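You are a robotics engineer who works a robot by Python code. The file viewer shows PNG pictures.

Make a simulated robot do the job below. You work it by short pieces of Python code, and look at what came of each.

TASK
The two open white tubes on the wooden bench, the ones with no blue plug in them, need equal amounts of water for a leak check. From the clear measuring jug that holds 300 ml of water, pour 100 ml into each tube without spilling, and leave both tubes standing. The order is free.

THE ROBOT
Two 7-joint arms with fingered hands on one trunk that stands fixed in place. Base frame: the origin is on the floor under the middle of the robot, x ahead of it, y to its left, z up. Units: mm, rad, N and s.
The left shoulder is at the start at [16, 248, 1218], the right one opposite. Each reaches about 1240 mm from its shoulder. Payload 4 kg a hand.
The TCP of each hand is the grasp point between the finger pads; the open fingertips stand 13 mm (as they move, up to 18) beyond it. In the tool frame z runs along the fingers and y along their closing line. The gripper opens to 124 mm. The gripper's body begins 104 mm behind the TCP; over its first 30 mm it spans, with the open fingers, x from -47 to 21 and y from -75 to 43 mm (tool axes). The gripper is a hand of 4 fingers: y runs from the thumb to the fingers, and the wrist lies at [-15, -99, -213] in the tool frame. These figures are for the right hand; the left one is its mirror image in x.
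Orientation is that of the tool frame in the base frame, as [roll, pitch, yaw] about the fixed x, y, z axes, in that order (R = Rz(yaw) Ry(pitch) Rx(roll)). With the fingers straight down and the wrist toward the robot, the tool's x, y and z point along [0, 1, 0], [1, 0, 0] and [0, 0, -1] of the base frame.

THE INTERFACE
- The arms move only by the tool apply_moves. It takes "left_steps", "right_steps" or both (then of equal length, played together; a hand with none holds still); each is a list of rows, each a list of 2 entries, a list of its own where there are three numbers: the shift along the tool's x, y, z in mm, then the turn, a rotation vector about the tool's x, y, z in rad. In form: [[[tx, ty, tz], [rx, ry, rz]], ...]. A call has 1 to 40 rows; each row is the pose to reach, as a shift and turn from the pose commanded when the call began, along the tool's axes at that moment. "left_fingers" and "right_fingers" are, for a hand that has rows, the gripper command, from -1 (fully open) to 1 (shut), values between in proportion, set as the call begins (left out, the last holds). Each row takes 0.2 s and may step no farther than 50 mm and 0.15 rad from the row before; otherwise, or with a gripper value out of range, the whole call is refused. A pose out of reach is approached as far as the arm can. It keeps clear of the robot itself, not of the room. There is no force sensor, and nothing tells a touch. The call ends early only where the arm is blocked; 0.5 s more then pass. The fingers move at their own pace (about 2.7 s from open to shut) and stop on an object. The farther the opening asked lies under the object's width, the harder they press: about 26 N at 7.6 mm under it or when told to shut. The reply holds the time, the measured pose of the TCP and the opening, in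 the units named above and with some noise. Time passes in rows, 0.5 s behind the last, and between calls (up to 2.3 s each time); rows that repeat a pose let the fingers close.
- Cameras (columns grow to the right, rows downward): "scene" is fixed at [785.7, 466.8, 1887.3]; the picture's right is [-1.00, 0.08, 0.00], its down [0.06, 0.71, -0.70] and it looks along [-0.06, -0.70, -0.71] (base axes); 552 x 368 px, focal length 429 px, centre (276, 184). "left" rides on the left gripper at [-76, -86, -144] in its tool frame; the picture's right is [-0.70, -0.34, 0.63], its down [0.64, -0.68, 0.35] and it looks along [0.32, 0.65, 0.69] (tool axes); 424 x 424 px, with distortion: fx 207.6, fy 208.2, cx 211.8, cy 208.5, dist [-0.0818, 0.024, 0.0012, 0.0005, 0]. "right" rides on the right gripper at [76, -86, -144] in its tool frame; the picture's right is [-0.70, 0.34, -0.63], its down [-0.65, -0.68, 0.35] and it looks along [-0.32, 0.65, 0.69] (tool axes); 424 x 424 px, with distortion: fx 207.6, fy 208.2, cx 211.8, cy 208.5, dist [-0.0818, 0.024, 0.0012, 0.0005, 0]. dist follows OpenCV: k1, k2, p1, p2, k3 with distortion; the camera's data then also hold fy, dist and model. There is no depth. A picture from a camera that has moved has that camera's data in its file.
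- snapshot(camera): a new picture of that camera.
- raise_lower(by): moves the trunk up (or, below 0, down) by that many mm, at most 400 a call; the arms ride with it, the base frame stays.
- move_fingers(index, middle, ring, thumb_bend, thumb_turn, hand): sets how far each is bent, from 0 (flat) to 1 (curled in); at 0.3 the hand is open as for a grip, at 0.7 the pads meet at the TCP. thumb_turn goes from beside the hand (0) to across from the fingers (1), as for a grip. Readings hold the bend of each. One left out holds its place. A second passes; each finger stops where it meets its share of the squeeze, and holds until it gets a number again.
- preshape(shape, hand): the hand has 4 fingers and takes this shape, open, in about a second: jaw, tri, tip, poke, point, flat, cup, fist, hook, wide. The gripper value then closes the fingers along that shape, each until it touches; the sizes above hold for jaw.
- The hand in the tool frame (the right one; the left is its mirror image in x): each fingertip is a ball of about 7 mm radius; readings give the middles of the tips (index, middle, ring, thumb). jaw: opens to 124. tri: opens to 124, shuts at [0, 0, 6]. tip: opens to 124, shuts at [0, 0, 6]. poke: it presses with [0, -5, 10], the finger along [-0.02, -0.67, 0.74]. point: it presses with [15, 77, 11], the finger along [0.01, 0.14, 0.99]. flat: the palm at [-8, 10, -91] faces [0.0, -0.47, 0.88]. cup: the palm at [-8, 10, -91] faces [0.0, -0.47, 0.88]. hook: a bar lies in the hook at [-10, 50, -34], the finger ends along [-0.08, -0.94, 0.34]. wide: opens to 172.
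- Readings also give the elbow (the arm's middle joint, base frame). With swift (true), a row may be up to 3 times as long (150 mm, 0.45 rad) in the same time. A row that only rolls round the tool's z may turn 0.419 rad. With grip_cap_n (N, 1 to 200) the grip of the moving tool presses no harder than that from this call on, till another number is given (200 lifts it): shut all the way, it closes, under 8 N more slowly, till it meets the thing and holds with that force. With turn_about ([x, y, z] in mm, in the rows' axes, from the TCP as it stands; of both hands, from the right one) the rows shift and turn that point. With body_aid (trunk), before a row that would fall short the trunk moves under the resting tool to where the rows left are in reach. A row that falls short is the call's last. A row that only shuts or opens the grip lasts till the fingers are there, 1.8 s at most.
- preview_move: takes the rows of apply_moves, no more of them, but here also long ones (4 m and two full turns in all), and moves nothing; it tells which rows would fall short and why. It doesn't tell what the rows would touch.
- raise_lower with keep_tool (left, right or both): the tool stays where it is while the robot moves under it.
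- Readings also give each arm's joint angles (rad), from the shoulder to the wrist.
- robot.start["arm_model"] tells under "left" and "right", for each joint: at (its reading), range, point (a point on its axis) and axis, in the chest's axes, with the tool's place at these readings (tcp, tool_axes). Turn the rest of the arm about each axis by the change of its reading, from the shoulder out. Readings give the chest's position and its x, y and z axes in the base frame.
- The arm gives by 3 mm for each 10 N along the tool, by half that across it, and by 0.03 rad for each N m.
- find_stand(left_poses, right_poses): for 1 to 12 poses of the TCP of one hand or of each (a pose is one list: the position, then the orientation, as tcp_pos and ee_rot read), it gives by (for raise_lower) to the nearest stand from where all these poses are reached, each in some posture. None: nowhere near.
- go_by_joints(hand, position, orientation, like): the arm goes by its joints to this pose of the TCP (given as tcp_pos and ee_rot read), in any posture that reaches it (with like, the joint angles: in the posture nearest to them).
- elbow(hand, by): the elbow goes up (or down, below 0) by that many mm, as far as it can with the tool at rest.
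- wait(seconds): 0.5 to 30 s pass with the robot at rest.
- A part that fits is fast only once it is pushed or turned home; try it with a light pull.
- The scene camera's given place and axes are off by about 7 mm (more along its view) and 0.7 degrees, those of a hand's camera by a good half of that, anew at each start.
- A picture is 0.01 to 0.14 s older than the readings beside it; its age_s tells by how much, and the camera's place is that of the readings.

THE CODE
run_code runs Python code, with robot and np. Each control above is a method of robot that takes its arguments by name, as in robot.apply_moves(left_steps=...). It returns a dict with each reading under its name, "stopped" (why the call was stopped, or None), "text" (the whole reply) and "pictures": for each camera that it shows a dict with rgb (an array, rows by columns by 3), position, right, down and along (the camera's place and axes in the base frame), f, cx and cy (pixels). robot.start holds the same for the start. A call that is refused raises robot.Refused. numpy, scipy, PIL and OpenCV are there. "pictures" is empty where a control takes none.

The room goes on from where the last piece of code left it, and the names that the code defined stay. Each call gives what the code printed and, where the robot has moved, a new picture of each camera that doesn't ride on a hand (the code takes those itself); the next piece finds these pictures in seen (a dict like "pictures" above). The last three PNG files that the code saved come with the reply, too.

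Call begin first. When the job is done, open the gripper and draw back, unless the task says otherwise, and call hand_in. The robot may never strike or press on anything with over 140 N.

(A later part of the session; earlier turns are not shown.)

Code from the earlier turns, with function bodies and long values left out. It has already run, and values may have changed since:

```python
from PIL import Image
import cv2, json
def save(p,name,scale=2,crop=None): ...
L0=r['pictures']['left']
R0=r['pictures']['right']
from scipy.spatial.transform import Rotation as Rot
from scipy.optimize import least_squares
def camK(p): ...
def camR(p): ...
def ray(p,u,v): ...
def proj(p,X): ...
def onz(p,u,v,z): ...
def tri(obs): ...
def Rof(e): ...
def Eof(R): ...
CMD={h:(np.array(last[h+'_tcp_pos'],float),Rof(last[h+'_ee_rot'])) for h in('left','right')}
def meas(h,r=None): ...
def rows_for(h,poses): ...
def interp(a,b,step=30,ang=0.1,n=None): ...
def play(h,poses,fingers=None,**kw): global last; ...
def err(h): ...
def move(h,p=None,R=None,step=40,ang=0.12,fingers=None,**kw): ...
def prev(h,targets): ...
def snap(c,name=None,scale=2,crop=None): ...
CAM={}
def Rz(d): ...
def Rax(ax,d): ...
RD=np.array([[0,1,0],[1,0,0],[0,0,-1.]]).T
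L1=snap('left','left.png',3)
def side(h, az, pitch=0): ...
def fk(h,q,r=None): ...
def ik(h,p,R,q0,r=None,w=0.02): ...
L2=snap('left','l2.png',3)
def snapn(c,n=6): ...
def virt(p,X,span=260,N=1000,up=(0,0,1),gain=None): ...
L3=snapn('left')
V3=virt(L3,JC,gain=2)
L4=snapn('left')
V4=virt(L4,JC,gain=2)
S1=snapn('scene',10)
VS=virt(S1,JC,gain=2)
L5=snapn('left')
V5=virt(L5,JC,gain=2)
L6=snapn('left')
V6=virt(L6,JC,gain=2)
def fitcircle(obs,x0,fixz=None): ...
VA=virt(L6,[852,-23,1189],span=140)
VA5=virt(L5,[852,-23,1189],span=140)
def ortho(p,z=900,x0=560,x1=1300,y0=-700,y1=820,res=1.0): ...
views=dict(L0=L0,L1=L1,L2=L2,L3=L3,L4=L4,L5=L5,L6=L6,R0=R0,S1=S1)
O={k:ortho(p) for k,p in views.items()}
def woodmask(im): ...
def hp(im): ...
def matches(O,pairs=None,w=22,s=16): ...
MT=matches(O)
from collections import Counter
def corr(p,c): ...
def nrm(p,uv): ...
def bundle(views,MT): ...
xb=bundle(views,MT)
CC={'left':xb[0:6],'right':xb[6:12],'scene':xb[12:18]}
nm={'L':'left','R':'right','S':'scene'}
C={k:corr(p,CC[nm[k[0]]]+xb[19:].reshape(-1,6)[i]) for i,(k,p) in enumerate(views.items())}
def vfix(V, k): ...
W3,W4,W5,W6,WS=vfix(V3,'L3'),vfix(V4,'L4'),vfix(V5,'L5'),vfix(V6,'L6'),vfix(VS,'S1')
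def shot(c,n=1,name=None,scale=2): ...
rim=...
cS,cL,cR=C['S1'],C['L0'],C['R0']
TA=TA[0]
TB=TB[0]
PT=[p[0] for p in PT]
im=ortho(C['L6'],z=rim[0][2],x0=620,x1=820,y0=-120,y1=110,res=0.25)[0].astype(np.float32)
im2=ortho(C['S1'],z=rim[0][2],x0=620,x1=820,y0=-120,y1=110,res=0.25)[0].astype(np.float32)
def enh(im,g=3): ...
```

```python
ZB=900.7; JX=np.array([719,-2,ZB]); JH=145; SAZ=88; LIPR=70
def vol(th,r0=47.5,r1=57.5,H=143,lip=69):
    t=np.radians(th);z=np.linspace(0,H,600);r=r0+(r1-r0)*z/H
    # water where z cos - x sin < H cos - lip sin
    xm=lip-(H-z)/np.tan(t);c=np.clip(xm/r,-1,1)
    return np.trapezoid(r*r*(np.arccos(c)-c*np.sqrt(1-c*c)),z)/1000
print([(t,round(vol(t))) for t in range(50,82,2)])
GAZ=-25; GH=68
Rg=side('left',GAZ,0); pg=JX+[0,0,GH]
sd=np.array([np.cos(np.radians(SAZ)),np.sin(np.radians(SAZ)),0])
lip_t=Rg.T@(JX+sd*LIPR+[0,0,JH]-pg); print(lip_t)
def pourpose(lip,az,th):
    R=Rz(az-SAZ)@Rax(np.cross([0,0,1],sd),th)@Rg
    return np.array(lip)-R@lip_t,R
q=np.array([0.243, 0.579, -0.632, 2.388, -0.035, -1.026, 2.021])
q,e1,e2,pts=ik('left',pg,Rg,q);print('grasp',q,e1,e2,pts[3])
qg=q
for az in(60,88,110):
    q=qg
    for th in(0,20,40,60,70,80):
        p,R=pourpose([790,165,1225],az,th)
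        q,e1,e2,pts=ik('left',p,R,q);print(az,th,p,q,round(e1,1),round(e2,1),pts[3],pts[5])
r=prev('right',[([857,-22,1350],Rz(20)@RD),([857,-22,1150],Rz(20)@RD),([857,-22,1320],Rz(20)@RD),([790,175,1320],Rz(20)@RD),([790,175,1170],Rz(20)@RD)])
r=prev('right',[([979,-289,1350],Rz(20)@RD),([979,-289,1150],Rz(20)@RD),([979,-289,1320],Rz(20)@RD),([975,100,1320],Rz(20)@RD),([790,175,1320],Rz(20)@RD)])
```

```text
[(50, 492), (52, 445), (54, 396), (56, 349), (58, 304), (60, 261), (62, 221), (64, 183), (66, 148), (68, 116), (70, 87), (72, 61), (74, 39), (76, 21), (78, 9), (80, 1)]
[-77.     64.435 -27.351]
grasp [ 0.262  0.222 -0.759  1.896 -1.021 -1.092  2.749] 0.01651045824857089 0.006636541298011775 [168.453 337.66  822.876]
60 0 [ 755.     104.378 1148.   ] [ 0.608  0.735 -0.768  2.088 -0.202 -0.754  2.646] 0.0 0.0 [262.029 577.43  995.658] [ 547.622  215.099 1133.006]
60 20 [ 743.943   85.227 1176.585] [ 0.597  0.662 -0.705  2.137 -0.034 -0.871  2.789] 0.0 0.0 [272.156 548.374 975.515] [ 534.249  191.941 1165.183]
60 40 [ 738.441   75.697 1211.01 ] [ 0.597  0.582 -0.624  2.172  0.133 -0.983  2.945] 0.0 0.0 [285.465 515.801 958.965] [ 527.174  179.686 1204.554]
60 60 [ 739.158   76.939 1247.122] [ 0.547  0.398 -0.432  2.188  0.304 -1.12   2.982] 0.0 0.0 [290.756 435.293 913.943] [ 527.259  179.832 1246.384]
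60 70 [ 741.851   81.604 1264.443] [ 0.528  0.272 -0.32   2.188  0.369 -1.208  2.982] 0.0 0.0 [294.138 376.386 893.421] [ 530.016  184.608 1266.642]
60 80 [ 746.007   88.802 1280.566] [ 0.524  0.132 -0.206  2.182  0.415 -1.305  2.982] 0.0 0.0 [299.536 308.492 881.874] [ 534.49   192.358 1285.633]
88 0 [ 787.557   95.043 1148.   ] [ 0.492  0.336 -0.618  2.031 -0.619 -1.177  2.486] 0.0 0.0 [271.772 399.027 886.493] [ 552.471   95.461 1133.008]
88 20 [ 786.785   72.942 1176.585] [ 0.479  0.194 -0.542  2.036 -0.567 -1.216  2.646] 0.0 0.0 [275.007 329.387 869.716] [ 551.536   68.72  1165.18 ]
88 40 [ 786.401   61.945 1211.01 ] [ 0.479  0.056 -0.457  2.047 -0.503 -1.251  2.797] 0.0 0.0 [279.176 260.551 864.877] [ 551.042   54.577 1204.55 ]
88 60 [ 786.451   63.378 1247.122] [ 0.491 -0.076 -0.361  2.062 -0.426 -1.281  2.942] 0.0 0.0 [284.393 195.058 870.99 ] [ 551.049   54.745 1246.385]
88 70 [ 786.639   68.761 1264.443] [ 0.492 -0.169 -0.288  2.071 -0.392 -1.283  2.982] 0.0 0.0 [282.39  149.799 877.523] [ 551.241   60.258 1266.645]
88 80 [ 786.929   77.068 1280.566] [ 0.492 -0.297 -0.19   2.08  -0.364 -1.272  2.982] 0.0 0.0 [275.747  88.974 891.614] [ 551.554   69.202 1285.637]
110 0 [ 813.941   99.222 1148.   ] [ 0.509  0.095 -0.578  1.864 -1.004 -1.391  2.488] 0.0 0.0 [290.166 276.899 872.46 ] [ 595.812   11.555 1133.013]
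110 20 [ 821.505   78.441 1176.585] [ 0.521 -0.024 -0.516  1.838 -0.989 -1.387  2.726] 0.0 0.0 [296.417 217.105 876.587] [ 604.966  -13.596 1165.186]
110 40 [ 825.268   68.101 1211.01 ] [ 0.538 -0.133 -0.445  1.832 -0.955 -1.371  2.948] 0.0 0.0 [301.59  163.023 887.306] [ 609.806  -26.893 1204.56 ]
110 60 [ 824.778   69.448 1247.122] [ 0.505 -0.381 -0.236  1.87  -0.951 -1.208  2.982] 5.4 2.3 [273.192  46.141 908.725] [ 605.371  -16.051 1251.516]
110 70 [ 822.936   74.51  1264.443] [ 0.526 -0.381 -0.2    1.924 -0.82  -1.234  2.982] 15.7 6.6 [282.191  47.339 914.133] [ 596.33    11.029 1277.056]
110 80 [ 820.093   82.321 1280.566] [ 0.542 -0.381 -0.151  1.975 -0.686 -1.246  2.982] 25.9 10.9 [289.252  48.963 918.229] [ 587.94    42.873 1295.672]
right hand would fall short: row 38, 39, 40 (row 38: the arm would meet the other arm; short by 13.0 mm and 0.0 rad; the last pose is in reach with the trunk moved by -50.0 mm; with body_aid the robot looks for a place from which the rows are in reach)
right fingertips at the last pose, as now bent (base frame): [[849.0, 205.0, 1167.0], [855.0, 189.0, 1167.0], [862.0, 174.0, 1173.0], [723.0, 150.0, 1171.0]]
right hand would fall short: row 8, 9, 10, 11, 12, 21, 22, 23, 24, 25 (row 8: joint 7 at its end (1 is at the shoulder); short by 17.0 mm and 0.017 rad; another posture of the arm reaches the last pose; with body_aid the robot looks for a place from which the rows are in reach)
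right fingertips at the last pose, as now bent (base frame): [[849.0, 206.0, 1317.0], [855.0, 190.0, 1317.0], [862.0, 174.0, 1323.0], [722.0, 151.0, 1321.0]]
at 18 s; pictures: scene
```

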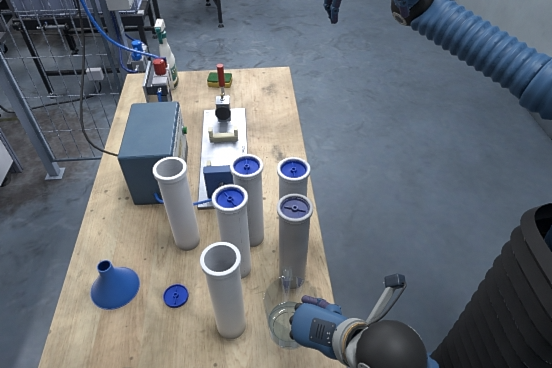

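```python
move('left',[620,300,1230],side('left',-80,45))
move('left',[560,480,1200],side('left',-75,30))
for yaw in(-20,0,40,60):
    print('yaw',yaw)
    Ry_=Rz(yaw)@RD
    r=prev('right',[([979,-289,1300],Ry_),([979,-289,1150],Ry_),([979,-289,1320],Ry_),([975,100,1320],Rz(30)@RD),([790,175,1170],Rz(30)@RD)])
for az,pt in((20,60),(50,60),(70,70)):
    print('side',az,pt)
    Ry_=side('right',az,pt)
    r=prev('right',[([979,-289,1300],Ry_),([979,-289,1150],Ry_),([979,-289,1320],Ry_),([975,100,1320],side('right',az+30,pt)),([790,175,1170],side('right',az+30,pt))])
L7=shot('left',1,'l7.png')
```

```text
left at [619.1, 301.0, 1232.8] err [-0.9  1.   2.8] [-0.009 -0.149 -0.045] q [0.695, 1.232, -0.405, 2.197, 1.323, -1.021, 1.262] elbow [156.0, 733.9, 1188.9] w 0.0
left at [559.1, 481.5, 1199.1] err [-0.9  1.5 -0.9] [0.071 0.001 0.053] q [0.841, 1.81, -0.993, 2.103, 2.461, -0.323, 0.335] elbow [-46.0, 761.0, 1388.1] w 0.0
yaw -20
every row is in reach
right fingertips at the last pose, as now bent (base frame): [[843.0, 216.0, 1167.0], [852.0, 201.0, 1167.0], [861.0, 187.0, 1172.0], [728.0, 139.0, 1171.0]]
yaw 0
every row is in reach
right fingertips at the last pose, as now bent (base frame): [[843.0, 216.0, 1167.0], [852.0, 201.0, 1167.0], [861.0, 187.0, 1172.0], [728.0, 139.0, 1171.0]]
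yaw 40
right hand would fall short: row 6, 7, 8, 9, 10, 11, 12, 13, 14, 15, 16, 17, 18, 19, 20, 21, 22, 23, 24, 25, 26, 27, 28, 29 (row 6: joint 7 at its end (1 is at the shoulder); short by 59.0 mm and 0.087 rad; another posture of the arm reaches the last pose; with body_aid the robot looks for a place from which the rows are in reach)
right fingertips at the last pose, as now bent (base frame): [[843.0, 216.0, 1167.0], [852.0, 201.0, 1167.0], [861.0, 187.0, 1172.0], [728.0, 139.0, 1171.0]]
yaw 60
right hand would fall short: row 5, 6, 7, 8, 9, 10, 11, 12, 13, 14, 15, 16, 17, 18, 19, 20, 21, 22, 23, 24, 25, 26, 27, 28, 29, 30 (row 5: joint 7 at its end (1 is at the shoulder); short by 65.0 mm and 0.157 rad; another posture of the arm reaches the last pose; with body_aid the robot looks for a place from which the rows are in reach)
right fingertips at the last pose, as now bent (base frame): [[843.0, 216.0, 1167.0], [852.0, 201.0, 1167.0], [861.0, 187.0, 1172.0], [728.0, 139.0, 1171.0]]
side 20 60
every row is in reach
right fingertips at the last pose, as now bent (base frame): [[846.0, 137.0, 1172.0], [837.0, 126.0, 1164.0], [827.0, 112.0, 1160.0], [735.0, 219.0, 1171.0]]
side 50 60
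every row is in reach
right fingertips at the last pose, as now bent (base frame): [[857.0, 171.0, 1172.0], [854.0, 157.0, 1164.0], [852.0, 140.0, 1160.0], [719.0, 186.0, 1171.0]]
side 70 70
every row is in reach
right fingertips at the last pose, as now bent (base frame): [[854.0, 195.0, 1170.0], [856.0, 179.0, 1165.0], [861.0, 162.0, 1164.0], [719.0, 162.0, 1171.0]]
at 23 s; pictures: scene, l7.png
```

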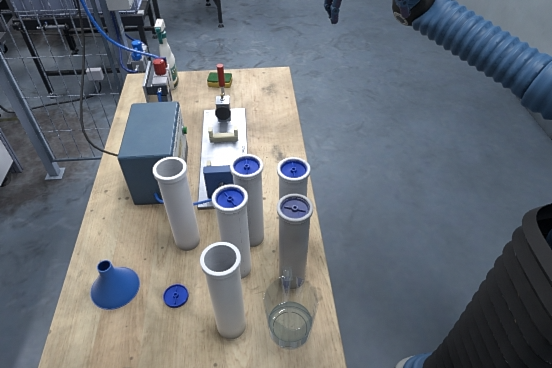

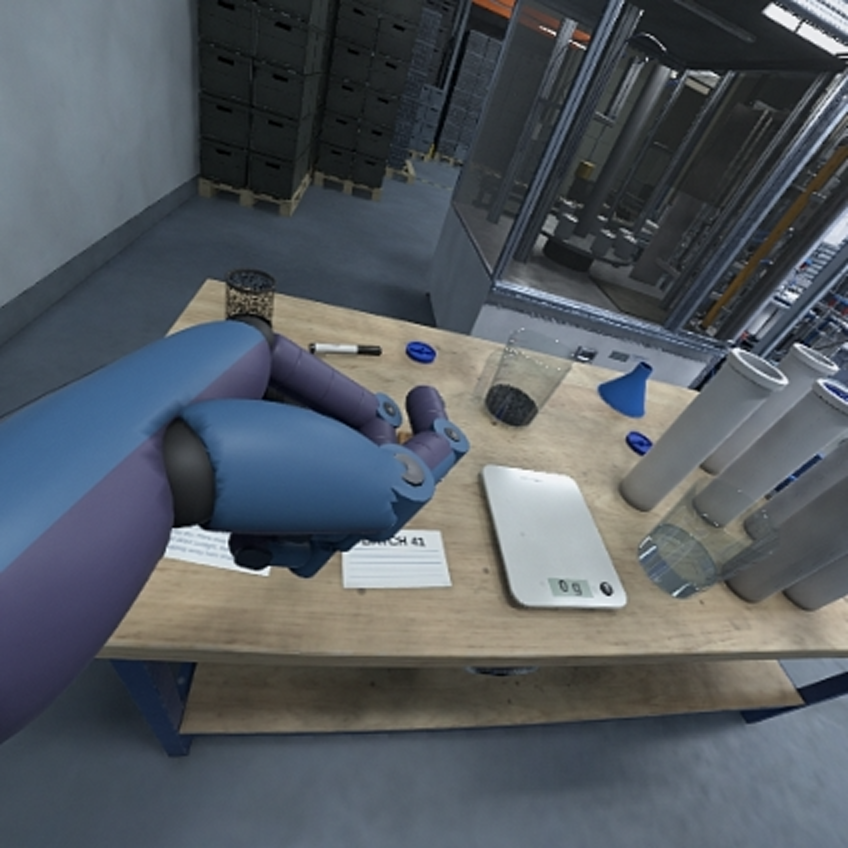

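```python
last=robot.preshape(shape='tri',hand='right')
move('right',[857,-22,1400],RD)
R1=shot('right',3)
move('right',[857,-22,1230],RD)
R2=shot('right',3);S2=shot('scene',3);L8=shot('left',3)
def circ(c,r,n=(0,0,1),N=48):
    n=np.array(n,float);n/=np.linalg.norm(n);a=np.cross(n,[1,0.1,0]);a/=np.linalg.norm(a);b=np.cross(n,a)
    t=np.linspace(0,2*np.pi,N);return np.array(c)+r*(np.outer(np.cos(t),a)+np.outer(np.sin(t),b))
def draw(p,curves,name=None,scale=1,col=(255,0,0)):
    im=cv2.resize(np.asarray(p['rgb']).astype(np.uint8),None,fx=scale,fy=scale,interpolation=cv2.INTER_CUBIC).copy()
    for c in curves:
        uv=(proj(p,c)+0.5)*scale-0.5
        if len(uv)==1: cv2.circle(im,tuple(np.round(uv[0]).astype(int)),4,(0,255,0),1)
        else: cv2.polylines(im,[np.round(uv*16).astype(np.int32)],False,col,1,cv2.LINE_AA,4)
    if name: Image.fromarray(im).save(name)
    return im
def tips(h):
    p,R=meas(h);return [(p+R@np.array(t))[None] for t in last[h+'_fingertips']]
cv_=[circ(TA,40),circ(TA,31.5)]+tips('right')
ims=[draw(virt(p,TA+[0,0,20],span=240,N=640),cv_) for p in (R2,S2,L8)]
save(np.hstack(ims),'a.png',1)
draw(R1,[circ(TA,40),circ(TB,40),circ(JX+[0,0,JH],59),(JX+sd*LIPR+[0,0,JH])[None]]+[circ(p,40) for p in PT],'r1.png',3)
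print(last['right_fingertips'])
```

```text
right at [854.1, -22.5, 1404.1] err [-2.9 -0.5  4.1] [-0.172  0.034 -0.046] q [1.819, 0.377, -1.328, 1.349, -1.953, 1.571, -2.213] elbow [492.1, -407.4, 1441.3] w 123.9
right at [854.3, -23.3, 1231.7] err [-2.7 -1.3  1.7] [-0.172  0.034  0.069] q [1.653, 0.443, -1.419, 1.504, -2.073, 1.438, -2.086] elbow [495.1, -438.7, 1358.2] w 123.9
[[8.6, 68.8, 5.2], [-8.8, 69.0, 5.8], [-24.3, -10.1, -66.1], [-0.4, -69.0, 0.8]]
at 30 s; pictures: scene, a.png, r1.png
```

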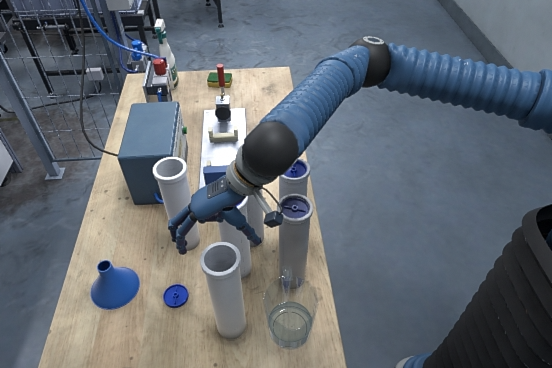

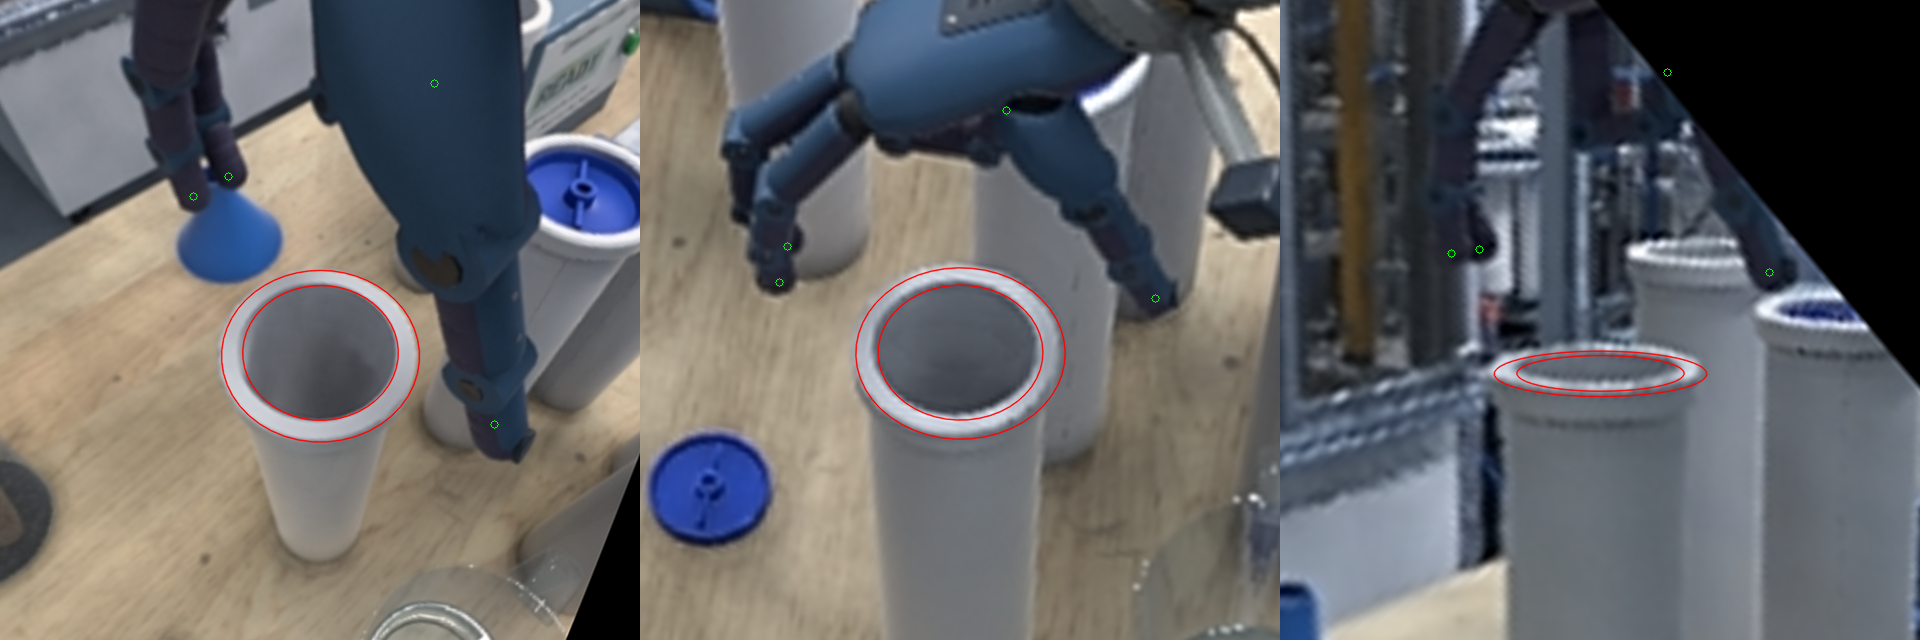

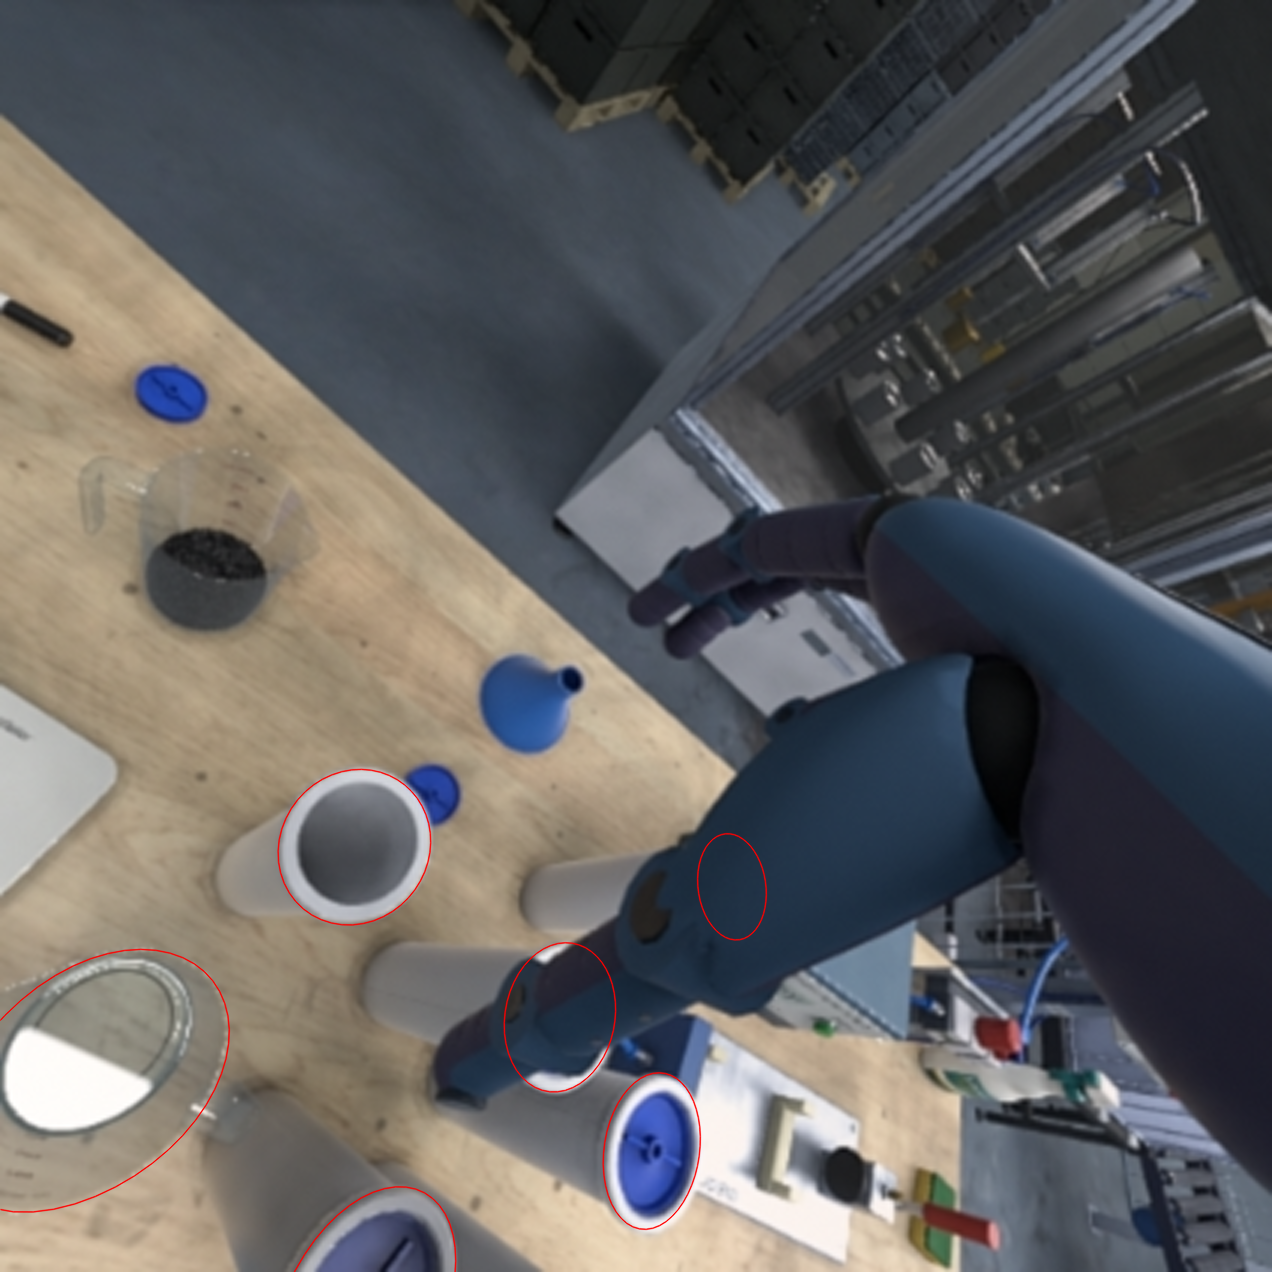

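```python
def settle(h,p,R=None,n=2,tol=0.7):
    # move so that the measured pose meets p,R
    p=np.array(p,float)
    for i in range(n):
        pm,Rm=meas(h);d=p-pm
        D=np.eye(3) if R is None else R@Rm.T
        if np.linalg.norm(d)<tol and np.linalg.norm(Rot.from_matrix(D).as_rotvec())<0.003: break
        play(h,interp(CMD[h],(CMD[h][0]+d,D@CMD[h][1]),n=2))
    print(h,'settled',last[h+'_tcp_pos'],last[h+'_ee_rot'])
def grip(h,val,n=8,**kw):
    r=play(h,[CMD[h]]*n,val,**kw);print(h,'width',r[h+'_grip_width'],r[h+'_bend'],r[h+'_fingertips'],r[h+'_tcp_pos']);return r
pA=np.array([857,-21.5,1161])
move('right',pA-err('right')[0],step=20)
settle('right',pA,RD)
grip('right',-0.5,4)
R3=shot('right',2);L8=shot('left',2)
grip('right',1,10,grip_cap_n=16)
R4=shot('right',2);L9=shot('left',2)
cv_=[circ(TA,40)]+tips('right')
save(np.vstack([np.hstack([draw(virt(p,TA,span=220,N=600),cv_) for p in ps]) for ps in((R3,L8),(R4,L9))]),'a.png',1)
```

```text
right at [855.2, -20.2, 1162.1] err [-4.5  0.   2.8] [-0.172  0.034  0.069] q [1.587, 0.452, -1.459, 1.527, -2.135, 1.379, -2.042] elbow [492.6, -439.9, 1322.1] w 123.9
right settled [859.0, -22.5, 1160.6] [-3.141, -0.005, 1.569]
right width 94.6 [0.4, 0.4, 0.95, 0.39, 0.99] [[9.1, 54.0, 5.1], [-8.8, 52.7, 4.7], [-24.3, -10.1, -66.1], [-0.8, -53.9, 3.6]] [858.7, -22.0, 1160.8]
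right width 85.2 [0.44, 0.44, 1.0, 0.42, 0.99] [[8.4, 46.8, 5.7], [-8.6, 47.0, 5.0], [-24.5, -6.5, -80.0], [0.0, -47.6, 8.0]] [859.6, -20.7, 1160.6]
at 37 s; pictures: scene, a.png
```

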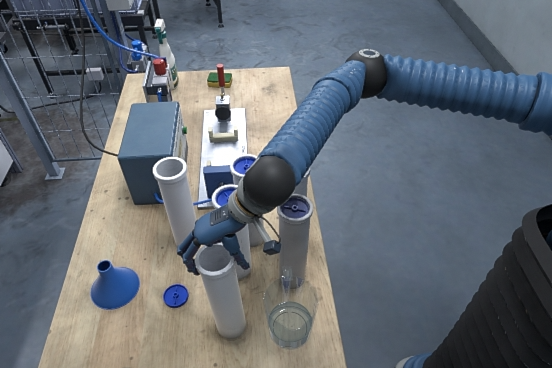

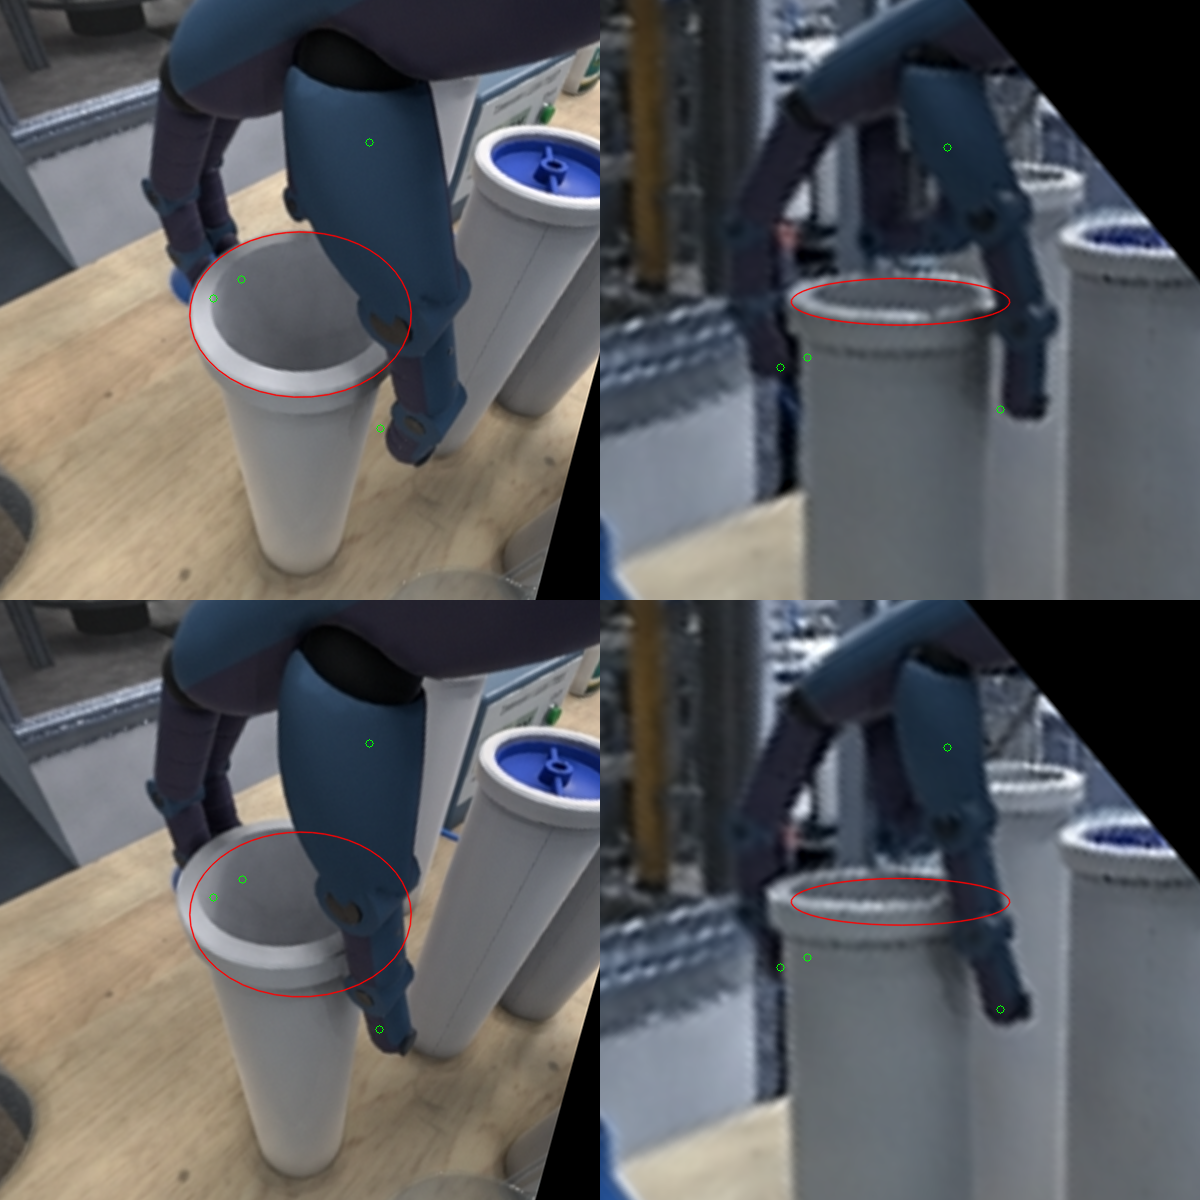

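```python
grip('right',-0.45,5)
grip('right',-0.6,4)
grip('right',-1,5)
R5=shot('right',2);L9=shot('left',2)
cv_=[circ(TA,40)]+tips('right')
save(np.hstack([draw(virt(p,TA,span=220,N=600),cv_) for p in (R5,L9)]),'a.png',1)
move('right',[857,-22,1300],step=25)
move('right',[740,200,1230],Rz(35)@RD)
last=robot.preshape(shape='jaw',hand='right')
ims=[]
for g in(-1,-0.75,-0.5,-0.3,-0.1,0.2):
    grip('right',g,4)
    p=shot('left',2);ims.append(draw(virt(p,meas('right')[0]+[0,0,40],span=220,N=550),tips('right')))
save(np.vstack([np.hstack(ims[:3]),np.hstack(ims[3:])]),'b.png',1)
```

```text
right width 86.7 [0.41, 0.41, 1.0, 0.43, 0.99] [[9.1, 51.8, 5.2], [-10.6, 51.5, 5.3], [-24.5, -6.5, -80.0], [0.3, -52.8, 3.1]] [859.3, -20.6, 1160.9]
right width 94.4 [0.38, 0.38, 0.95, 0.4, 0.98] [[9.4, 55.6, 4.0], [-8.1, 56.0, 3.8], [-24.1, -11.0, -66.9], [-0.4, -58.1, 3.2]] [859.4, -20.7, 1160.1]
right width 115.3 [0.3, 0.3, 0.95, 0.16, 0.98] [[9.4, 69.3, 4.2], [-7.8, 69.3, 5.5], [-24.1, -11.0, -66.9], [0.1, -68.7, 0.9]] [858.5, -22.2, 1160.5]
right at [852.5, -22.2, 1303.9] err [-4.5 -0.2  3.9] [-0.057  0.101 -0.022] q [1.724, 0.422, -1.381, 1.456, -2.011, 1.491, -2.131] elbow [490.5, -427.9, 1390.9] w 115.4
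right at [738.5, 197.7, 1233.6] err [-1.5 -2.3  3.6] [-0.287 -0.089 -0.095] q [1.635, 0.22, -1.377, 1.564, -1.951, 1.299, -2.381] elbow [525.2, -328.0, 1349.4] w 115.4
right width 115.4 [0.3, 0.3, 0.3, 0.17, 0.98] [[8.2, 69.2, 3.3], [-7.8, 69.3, 5.5], [-24.8, 68.6, -0.2], [0.1, -68.7, 0.9]] [738.6, 197.8, 1233.7]
right width 109.5 [0.35, 0.35, 0.35, 0.33, 0.98] [[7.9, 62.3, 5.3], [-9.4, 61.8, 4.9], [-25.5, 61.9, -0.5], [0.4, -60.8, 3.8]] [738.6, 197.8, 1233.7]
right width 92.4 [0.4, 0.4, 0.4, 0.4, 0.99] [[8.5, 54.5, 4.6], [-9.0, 55.2, 4.6], [-25.4, 55.8, -0.1], [0.0, -55.2, 3.7]] [738.6, 197.8, 1233.7]
right width 79.9 [0.44, 0.44, 0.44, 0.45, 0.99] [[7.5, 47.3, 5.4], [-9.1, 46.2, 5.5], [-24.6, 47.7, 0.4], [-0.1, -48.4, 3.0]] [738.5, 197.8, 1233.7]
right width 68.3 [0.48, 0.48, 0.48, 0.48, 1.0] [[7.8, 41.2, 4.7], [-9.5, 40.8, 5.8], [-25.0, 42.4, 0.2], [-0.2, -42.3, 5.1]] [738.6, 197.8, 1233.7]
right width 49.3 [0.54, 0.54, 0.54, 0.54, 1.0] [[8.2, 32.1, 5.2], [-8.8, 31.1, 3.6], [-25.7, 32.3, -0.2], [-0.5, -32.3, 6.9]] [738.6, 197.8, 1233.7]
at 66 s; pictures: scene, a.png, b.png
```

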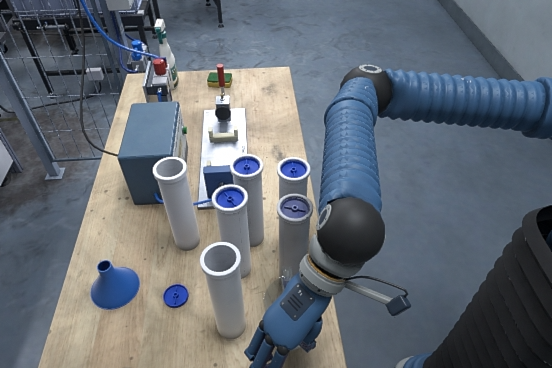

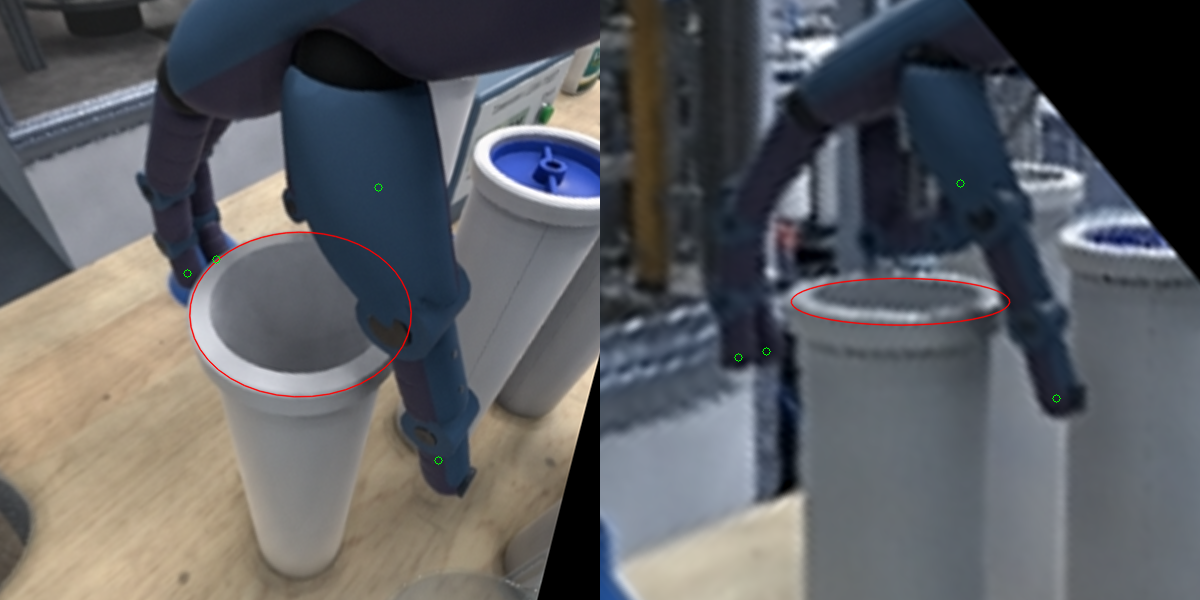

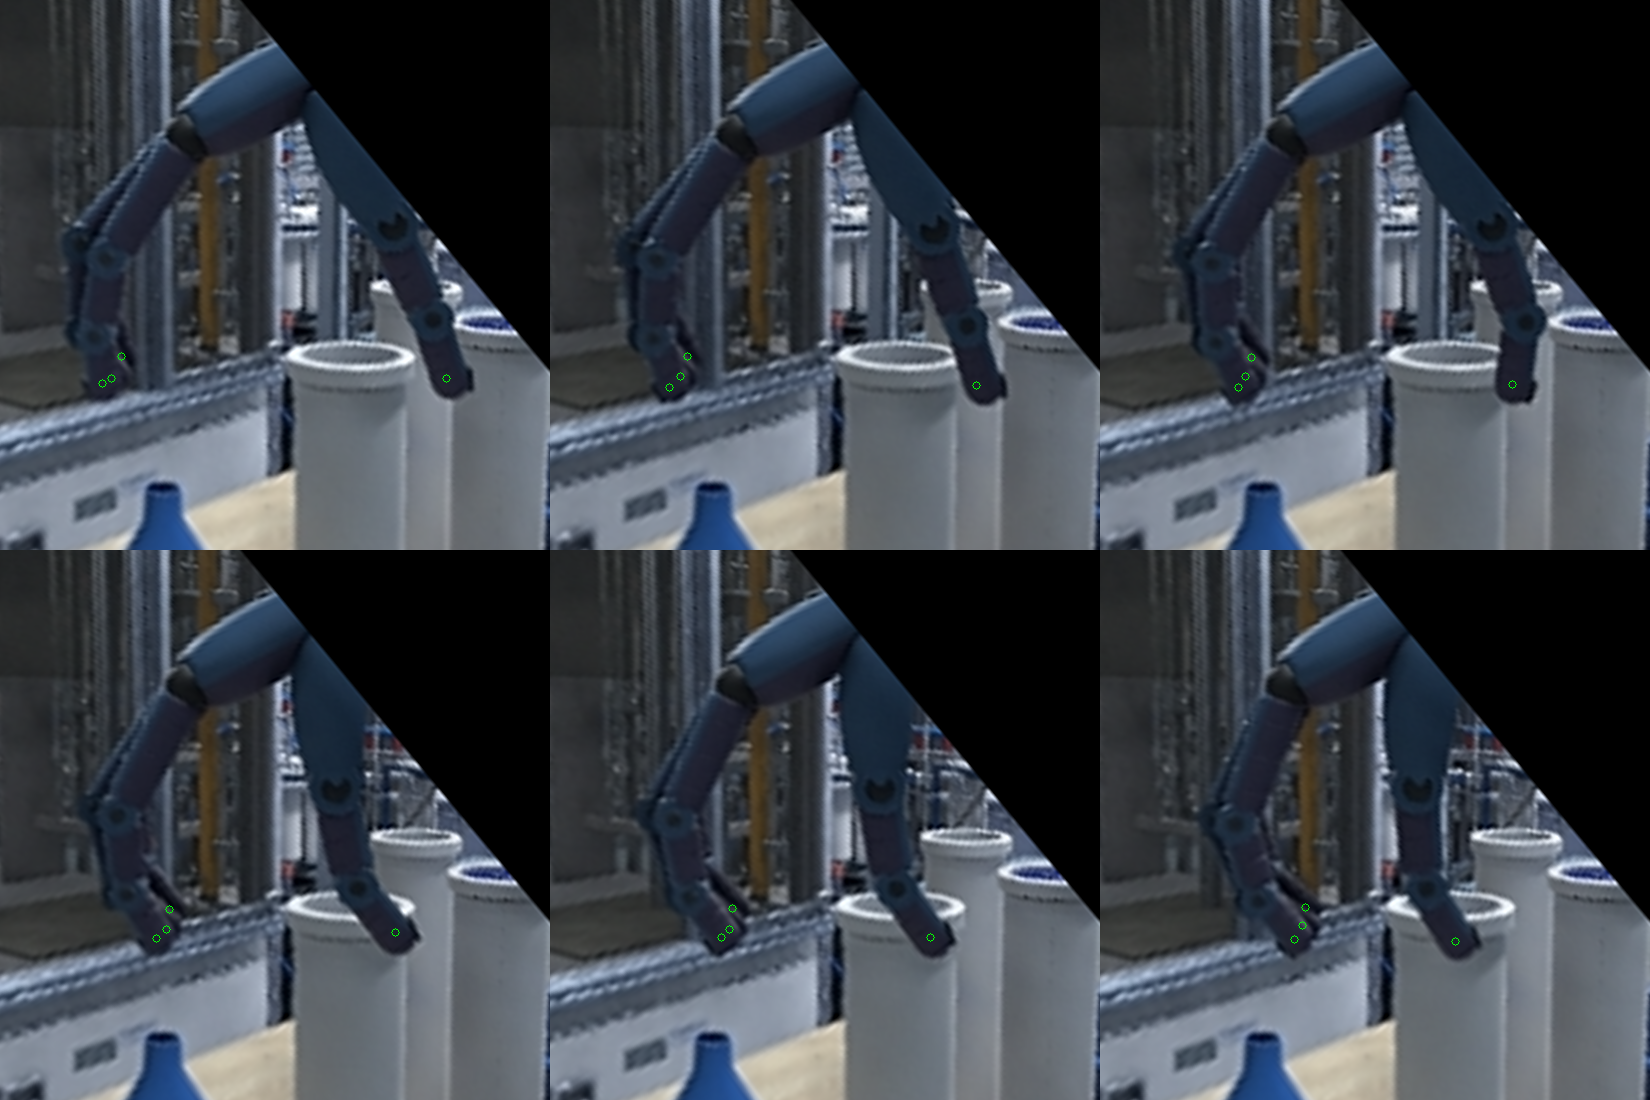

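```python
def handpts(h,wide=0):
    caps=[]
    for x in(8,-9,-27):
        ch=[(x,69+wide,5),(x,72+wide,-16),(x*1.3,70+wide*0.6,-46),(x*1.2,36,-96)]
        caps+=[(ch[i],ch[i+1],10) for i in range(3)]
    ch=[(0,-69-wide,1),(0,-63-wide*.8,-22),(0,-48-wide*.5,-58),(0,-20,-110)]
    caps+=[(ch[0],ch[1],9),(ch[1],ch[2],11),(ch[2],ch[3],16)]
    for x in(5,-12,-29): caps.append(((x,30,-103),(x,-45,-145),19))
    caps.append(((-15,-55,-157),(-15,-99,-213),50))
    caps.append(((76,-86,-144),(85,-95,-160),25));caps.append(((85,-95,-160),(0,-70,-170),10))
    P=[];r=[]
    for a,b,rr in caps:
        for s in np.linspace(0,1,6): P.append(np.array(a)*(1-s)+np.array(b)*s);r.append(rr)
    P=np.array(P,float)
    if h=='left':P[:,0]*=-1
    return P,np.array(r,float)
OBS={'A':(TA[:2],40,1186),'B':(TB[:2],40,1186),'jug':(JX[:2],62,1046),'jug2':(np.array([1035,185]),75,1060),'funnel':(np.array([1155,-155]),65,1012),'scale':(np.array([758,200]),125,921)}
for i,p in enumerate(PT): OBS['P%d'%(i+1)]=(p[:2],40,1186)
def clear(h,p,R,elbow=None,skip=(),wide=0,extra=None):
    P,r=handpts(h,wide);P=p+P@R.T
    if elbow is not None:
        w=p+R@np.array([-15 if h=='right' else 15,-99,-213])
        P=np.vstack([P,np.linspace(w,elbow,12)]);r=np.r_[r,[55]*12]
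    out={}
    for k,(c,rr,zt) in OBS.items():
        if k in skip: continue
        dh=np.linalg.norm(P[:,:2]-c,axis=1)-rr;dv=P[:,2]-zt
        d=np.where((dh<0)&(dv<0),np.maximum(dh,dv),np.hypot(np.maximum(dh,0),np.maximum(dv,0)))-r
        if d.min()<70: out[k]=round(float(d.min()))
    d=np.hypot(np.maximum(595-P[:,0],0),np.maximum(P[:,2]-ZB,0))-r
    if d.min()<70: out['bench']=round(float(d.min()))
    return out
def tubegrasp(c,az,pt=25,z=1135,off=(6,-7)):
    R=side('right',az,pt);f=np.array([np.cos(np.radians(az)),np.sin(np.radians(az)),0])
    return np.array([c[0],c[1],z])-off[0]*R[:,1]-off[1]*f,R
q=last['right_joint angles']
for c,az,z in((TA,0,1135),(TA,15,1135),((790,175),30,1155),((790,175),60,1155),(TB,70,1135),(TB,85,1135)):
    p,R=tubegrasp(c,az,z=z);qq,e1,e2,pts=ik('right',p,R,q)
    print(c[:2],az,qq,round(e1,1),pts[3],clear('right',p,R,pts[3]))
p,R=tubegrasp(TA,5)
r=prev('right',[([800,100,1330],Rz(35)@RD),(p+[0,0,150],R),(p,R),(p+[0,0,60],R),(tubegrasp((790,175),30,z=1195)),(tubegrasp((790,175),30,z=1155))])
# tester box corners
print([onz(C['S1'],u/3,v/3,z) for u,v,z in((402,612,900),(356,468,1080),(520,465,1080),(395,312,1080),(535,307,1080))])
print(tri([(C['S1'],356/3,468/3),(C['R0'],454/2,330/2)]))
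```

```text
[856.785 -21.67 ] 0 [ 1.459  0.323 -1.619  1.638 -2.842  1.956 -0.032] 0.0 [ 511.04  -371.001 1254.879] {'A': 13, 'P1': 45, 'P2': 24, 'P4': 52}
[856.785 -21.67 ] 15 [ 1.519  0.428 -1.7    1.754 -2.842  1.703 -0.07 ] 0.0 [ 497.062 -422.962 1283.595] {'A': 13, 'P1': 38, 'P2': 25, 'P4': 57}
(790, 175) 30 [ 1.527  0.197 -1.676  1.745 -2.842  1.677 -0.118] 0.0 [ 526.146 -306.529 1286.59 ] {}
(790, 175) 60 [ 1.758  0.342 -1.947  1.826 -2.842  1.009 -0.07 ] 0.3 [ 504.803 -381.941 1393.468] {}
[ 978.938 -288.704] 70 [ 1.098  0.795 -0.977  1.325 -1.702  0.501 -2.099] 0.0 [ 362.585 -590.776 1156.666] {'B': 13, 'P1': 54, 'P3': 51}
[ 978.938 -288.704] 85 [ 1.034  0.659 -0.708  1.128 -1.387  0.812 -2.668] 0.0 [ 389.863 -540.674 1120.356] {'B': 13, 'P1': 64, 'P3': 57}
every row is in reach
right fingertips at the last pose, as now bent (base frame): [[813.0, 159.0, 1163.0], [806.0, 156.0, 1148.0], [798.0, 149.0, 1135.0], [780.0, 214.0, 1154.0]]
[array([1153.643, -442.575,  900.   ]), array([1156.48 , -463.077, 1080.   ]), array([1003.902, -454.435, 1080.   ]), array([1158.157, -712.613, 1080.   ]), array([1009.509, -709.154, 1080.   ])]
(array([1146.651, -439.374, 1098.18 ]), [2.0, 2.0])
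at 66 s; pictures: scene
```

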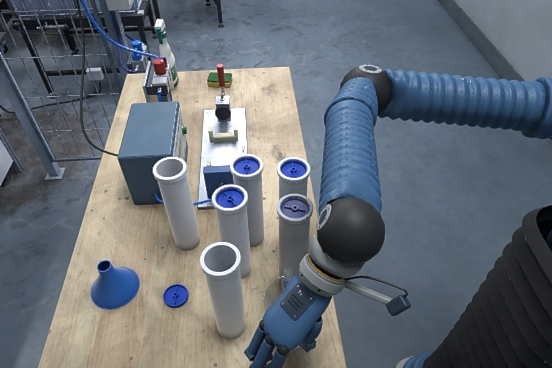

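```python
def camat(h,p,R):
    base=dict(L0 if h=='left' else R0);t=np.array([-76 if h=='left' else 76,-86,-144.]);Rc=R@CAM[h][1]
    base['position']=p+R@t;base['right'],base['down'],base['along']=Rc.T
    return corr(base,CC[h])
DISP=np.array([673,200,920.5])
dispq=np.array([[686,230,920.5],[686,170,920.5],[661,170,920.5],[661,230,920.5],[686,230,920.5]])
im=cv2.resize(L0['rgb'],None,fx=2,fy=2).copy()
for az,col in((50,(255,0,0)),(70,(0,255,0)),(88,(255,255,0)),(105,(255,0,255))):
    for th in(58,69):
        p,R=pourpose([790,170,1222],az,th);c=camat('left',p,R)
        print(az,th,c['position'],proj(c,DISP))
        for cur in(dispq,circ([790,175,1206],31.5)):
            cv2.polylines(im,[np.round(proj(c,cur)*2).astype(np.int32)],False,col,1,cv2.LINE_AA)
save(im,'a.png',1)
grip('right',-1,3)
move('right',[700,50,1340],Rz(30)@RD)
move('right',[600,-260,1330],side('right',75,50))
R6=shot('right',3,'r6.png')
```

```text
50 58 [ 632.348  236.831 1301.108] [[-50.591 107.54 ]]
50 69 [ 642.643  249.1   1309.222] [[-44.087  53.381]]
70 58 [ 618.998  178.881 1301.108] [[-65.654  61.617]]
70 69 [ 624.476  193.931 1309.222] [[-60.898  -1.504]]
88 58 [ 624.623  125.603 1301.108] [[-57.946  24.348]]
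88 69 [ 625.182  141.61  1309.222] [[-53.799 -45.845]]
105 58 [ 644.83    79.192 1301.108] [[-31.275   3.455]]
105 69 [ 640.685   94.662 1309.222] [[-23.777 -67.059]]
right width 124.0 [0.3, 0.3, 0.3, 0.3, 0.98] [[8.0, 68.5, 4.4], [-8.9, 69.6, 5.5], [-24.7, 69.4, 1.6], [0.0, -67.6, 0.8]] [738.6, 197.8, 1233.7]
right at [697.1, 49.1, 1342.3] err [-2.9 -0.9  2.3] [ 0.182  0.144 -0.023] q [1.735, 0.471, -1.281, 1.765, -1.812, 1.435, -2.356] elbow [481.5, -453.6, 1399.7] w 124.0
right at [597.6, -262.0, 1332.4] err [-2.4 -2.   2.4] [-0.059 -0.193 -0.054] q [1.447, 1.276, -1.007, 2.241, -1.792, 1.15, -1.621] elbow [191.1, -733.2, 1311.7] w 124.0
at 73 s; pictures: scene, a.png, r6.png
```

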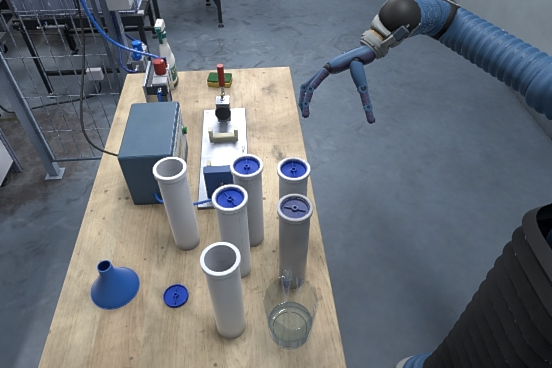

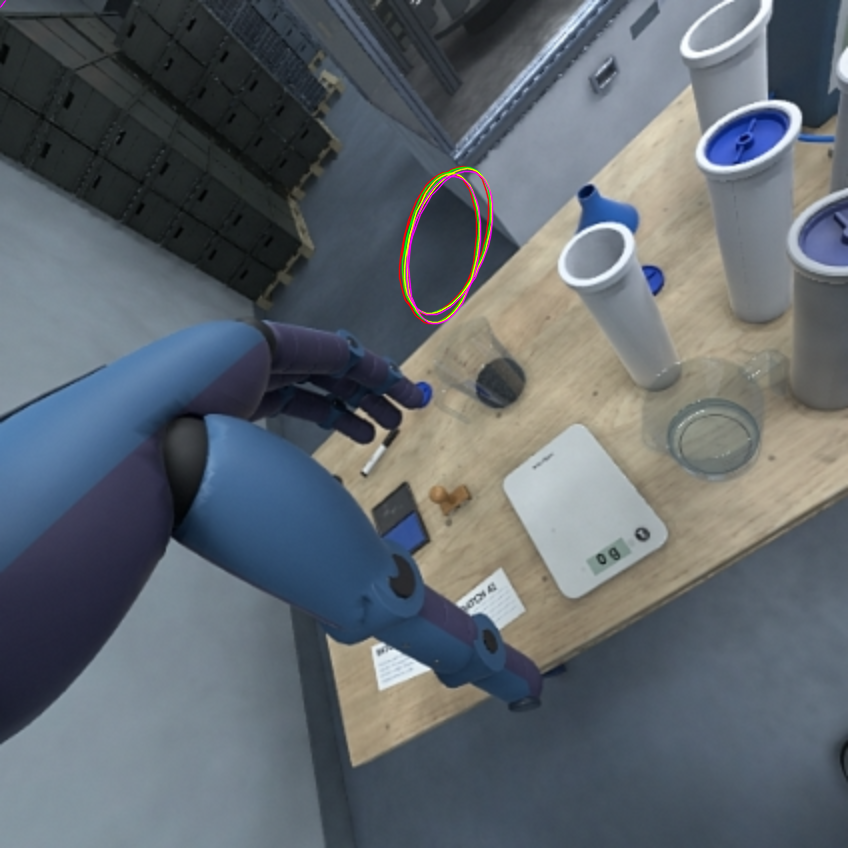

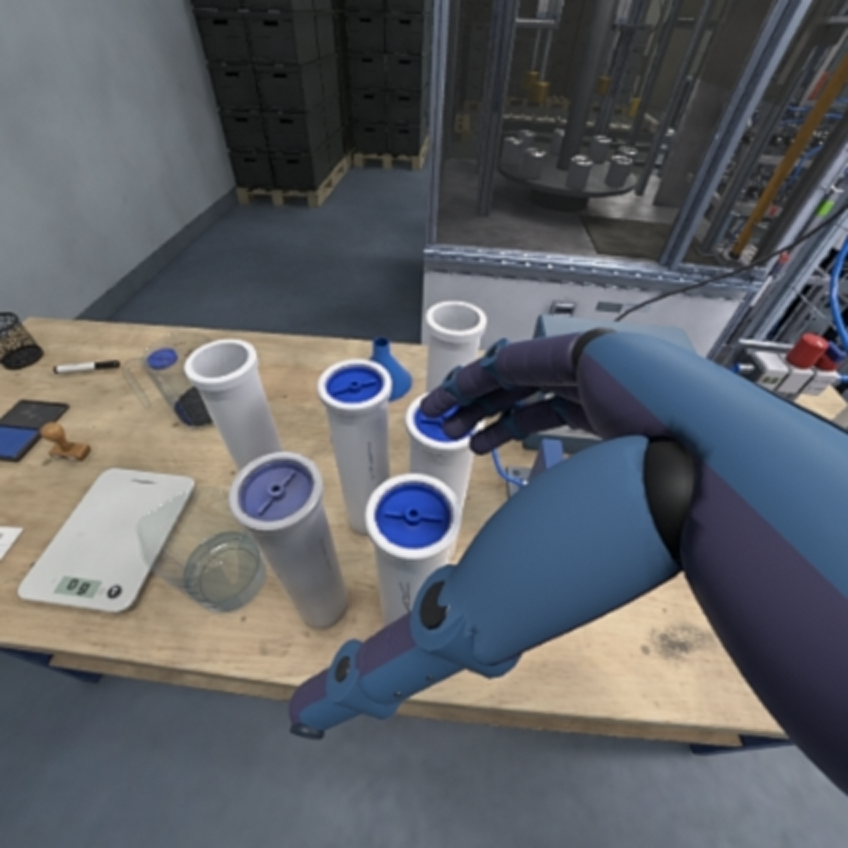

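```python
def tubegrasp(h,c,az,pt=20,z=1135,off=(5,-7)):
    R=side(h,az,pt);f=np.array([np.cos(np.radians(az)),np.sin(np.radians(az)),0])
    return np.array([c[0],c[1],z])-off[0]*R[:,1]-off[1]*f,R
SC=np.array([790,178])
pA,RA=tubegrasp('left',TA,-65)
pS,RS=tubegrasp('left',SC,-65,z=1155)
q=last['left_joint angles']
for p,R in((pA-100*RA[:,2],RA),(pA,RA),(pS,RS),(pS-100*RS[:,2],RS)):
    qq,e1,e2,pts=ik('left',p,R,q);print(qq,round(e1,1),pts[3],clear('left',p,R,pts[3]))
r=prev('left',[(pA-100*RA[:,2],RA),(pA,RA),(pA+[0,0,55],RA),(pS+[0,0,35],RS),(pS,RS),(pS-100*RS[:,2],RS)])
last=robot.preshape(shape='jaw',hand='left');print(last['left_grip_width'],last['left_fingertips'])
move('left',pA-100*RA[:,2],RA)
L10=shot('left',3);S2=shot('scene',3)
cv_=[circ(TA,40),circ(np.r_[TA[:2],ZB],33)]+tips('left')
draw(L10,cv_,'a.png',3)
draw(virt(S2,TA-[0,0,100],span=400,N=800),cv_,'b.png')
```

```text
[ 2.14   0.523 -2.546  1.901  2.842  0.642  0.707] 2.1 [ 412.319  492.518 1533.236] {'A': 52}
[-1.132  2.546  0.778  1.851  2.842  0.538  0.55 ] 74.6 [ 421.547  521.262 1475.91 ] {'A': 14}
[ 2.07   0.849 -2.434  1.97   2.842  0.513  0.425] 0.1 [ 338.485  625.258 1458.8  ] {}
[ 2.221  1.043 -2.521  2.04   2.842  0.378  0.344] 0.1 [ 249.077  689.139 1455.782] {}
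every row is in reach
left fingertips at the last pose, as now bent (base frame): [[713.0, 306.0, 1215.0], [708.0, 314.0, 1206.0], [701.0, 323.0, 1194.0], [772.0, 282.0, 1221.0]]
102.5 [[-8.3, 61.9, 6.2], [9.2, 64.1, 4.4], [26.2, 57.8, 2.2], [-1.9, -66.2, 2.2]]
left at [815.0, 57.7, 1169.8] err [-0.498  2.662  0.598] [ 0.097 -0.248  0.094] q [0.75, 0.559, -0.627, 1.93, 0.478, -0.911, 1.801] elbow [339.8, 505.3, 995.6] w 106.8
at 81 s; pictures: scene, a.png, b.png
```

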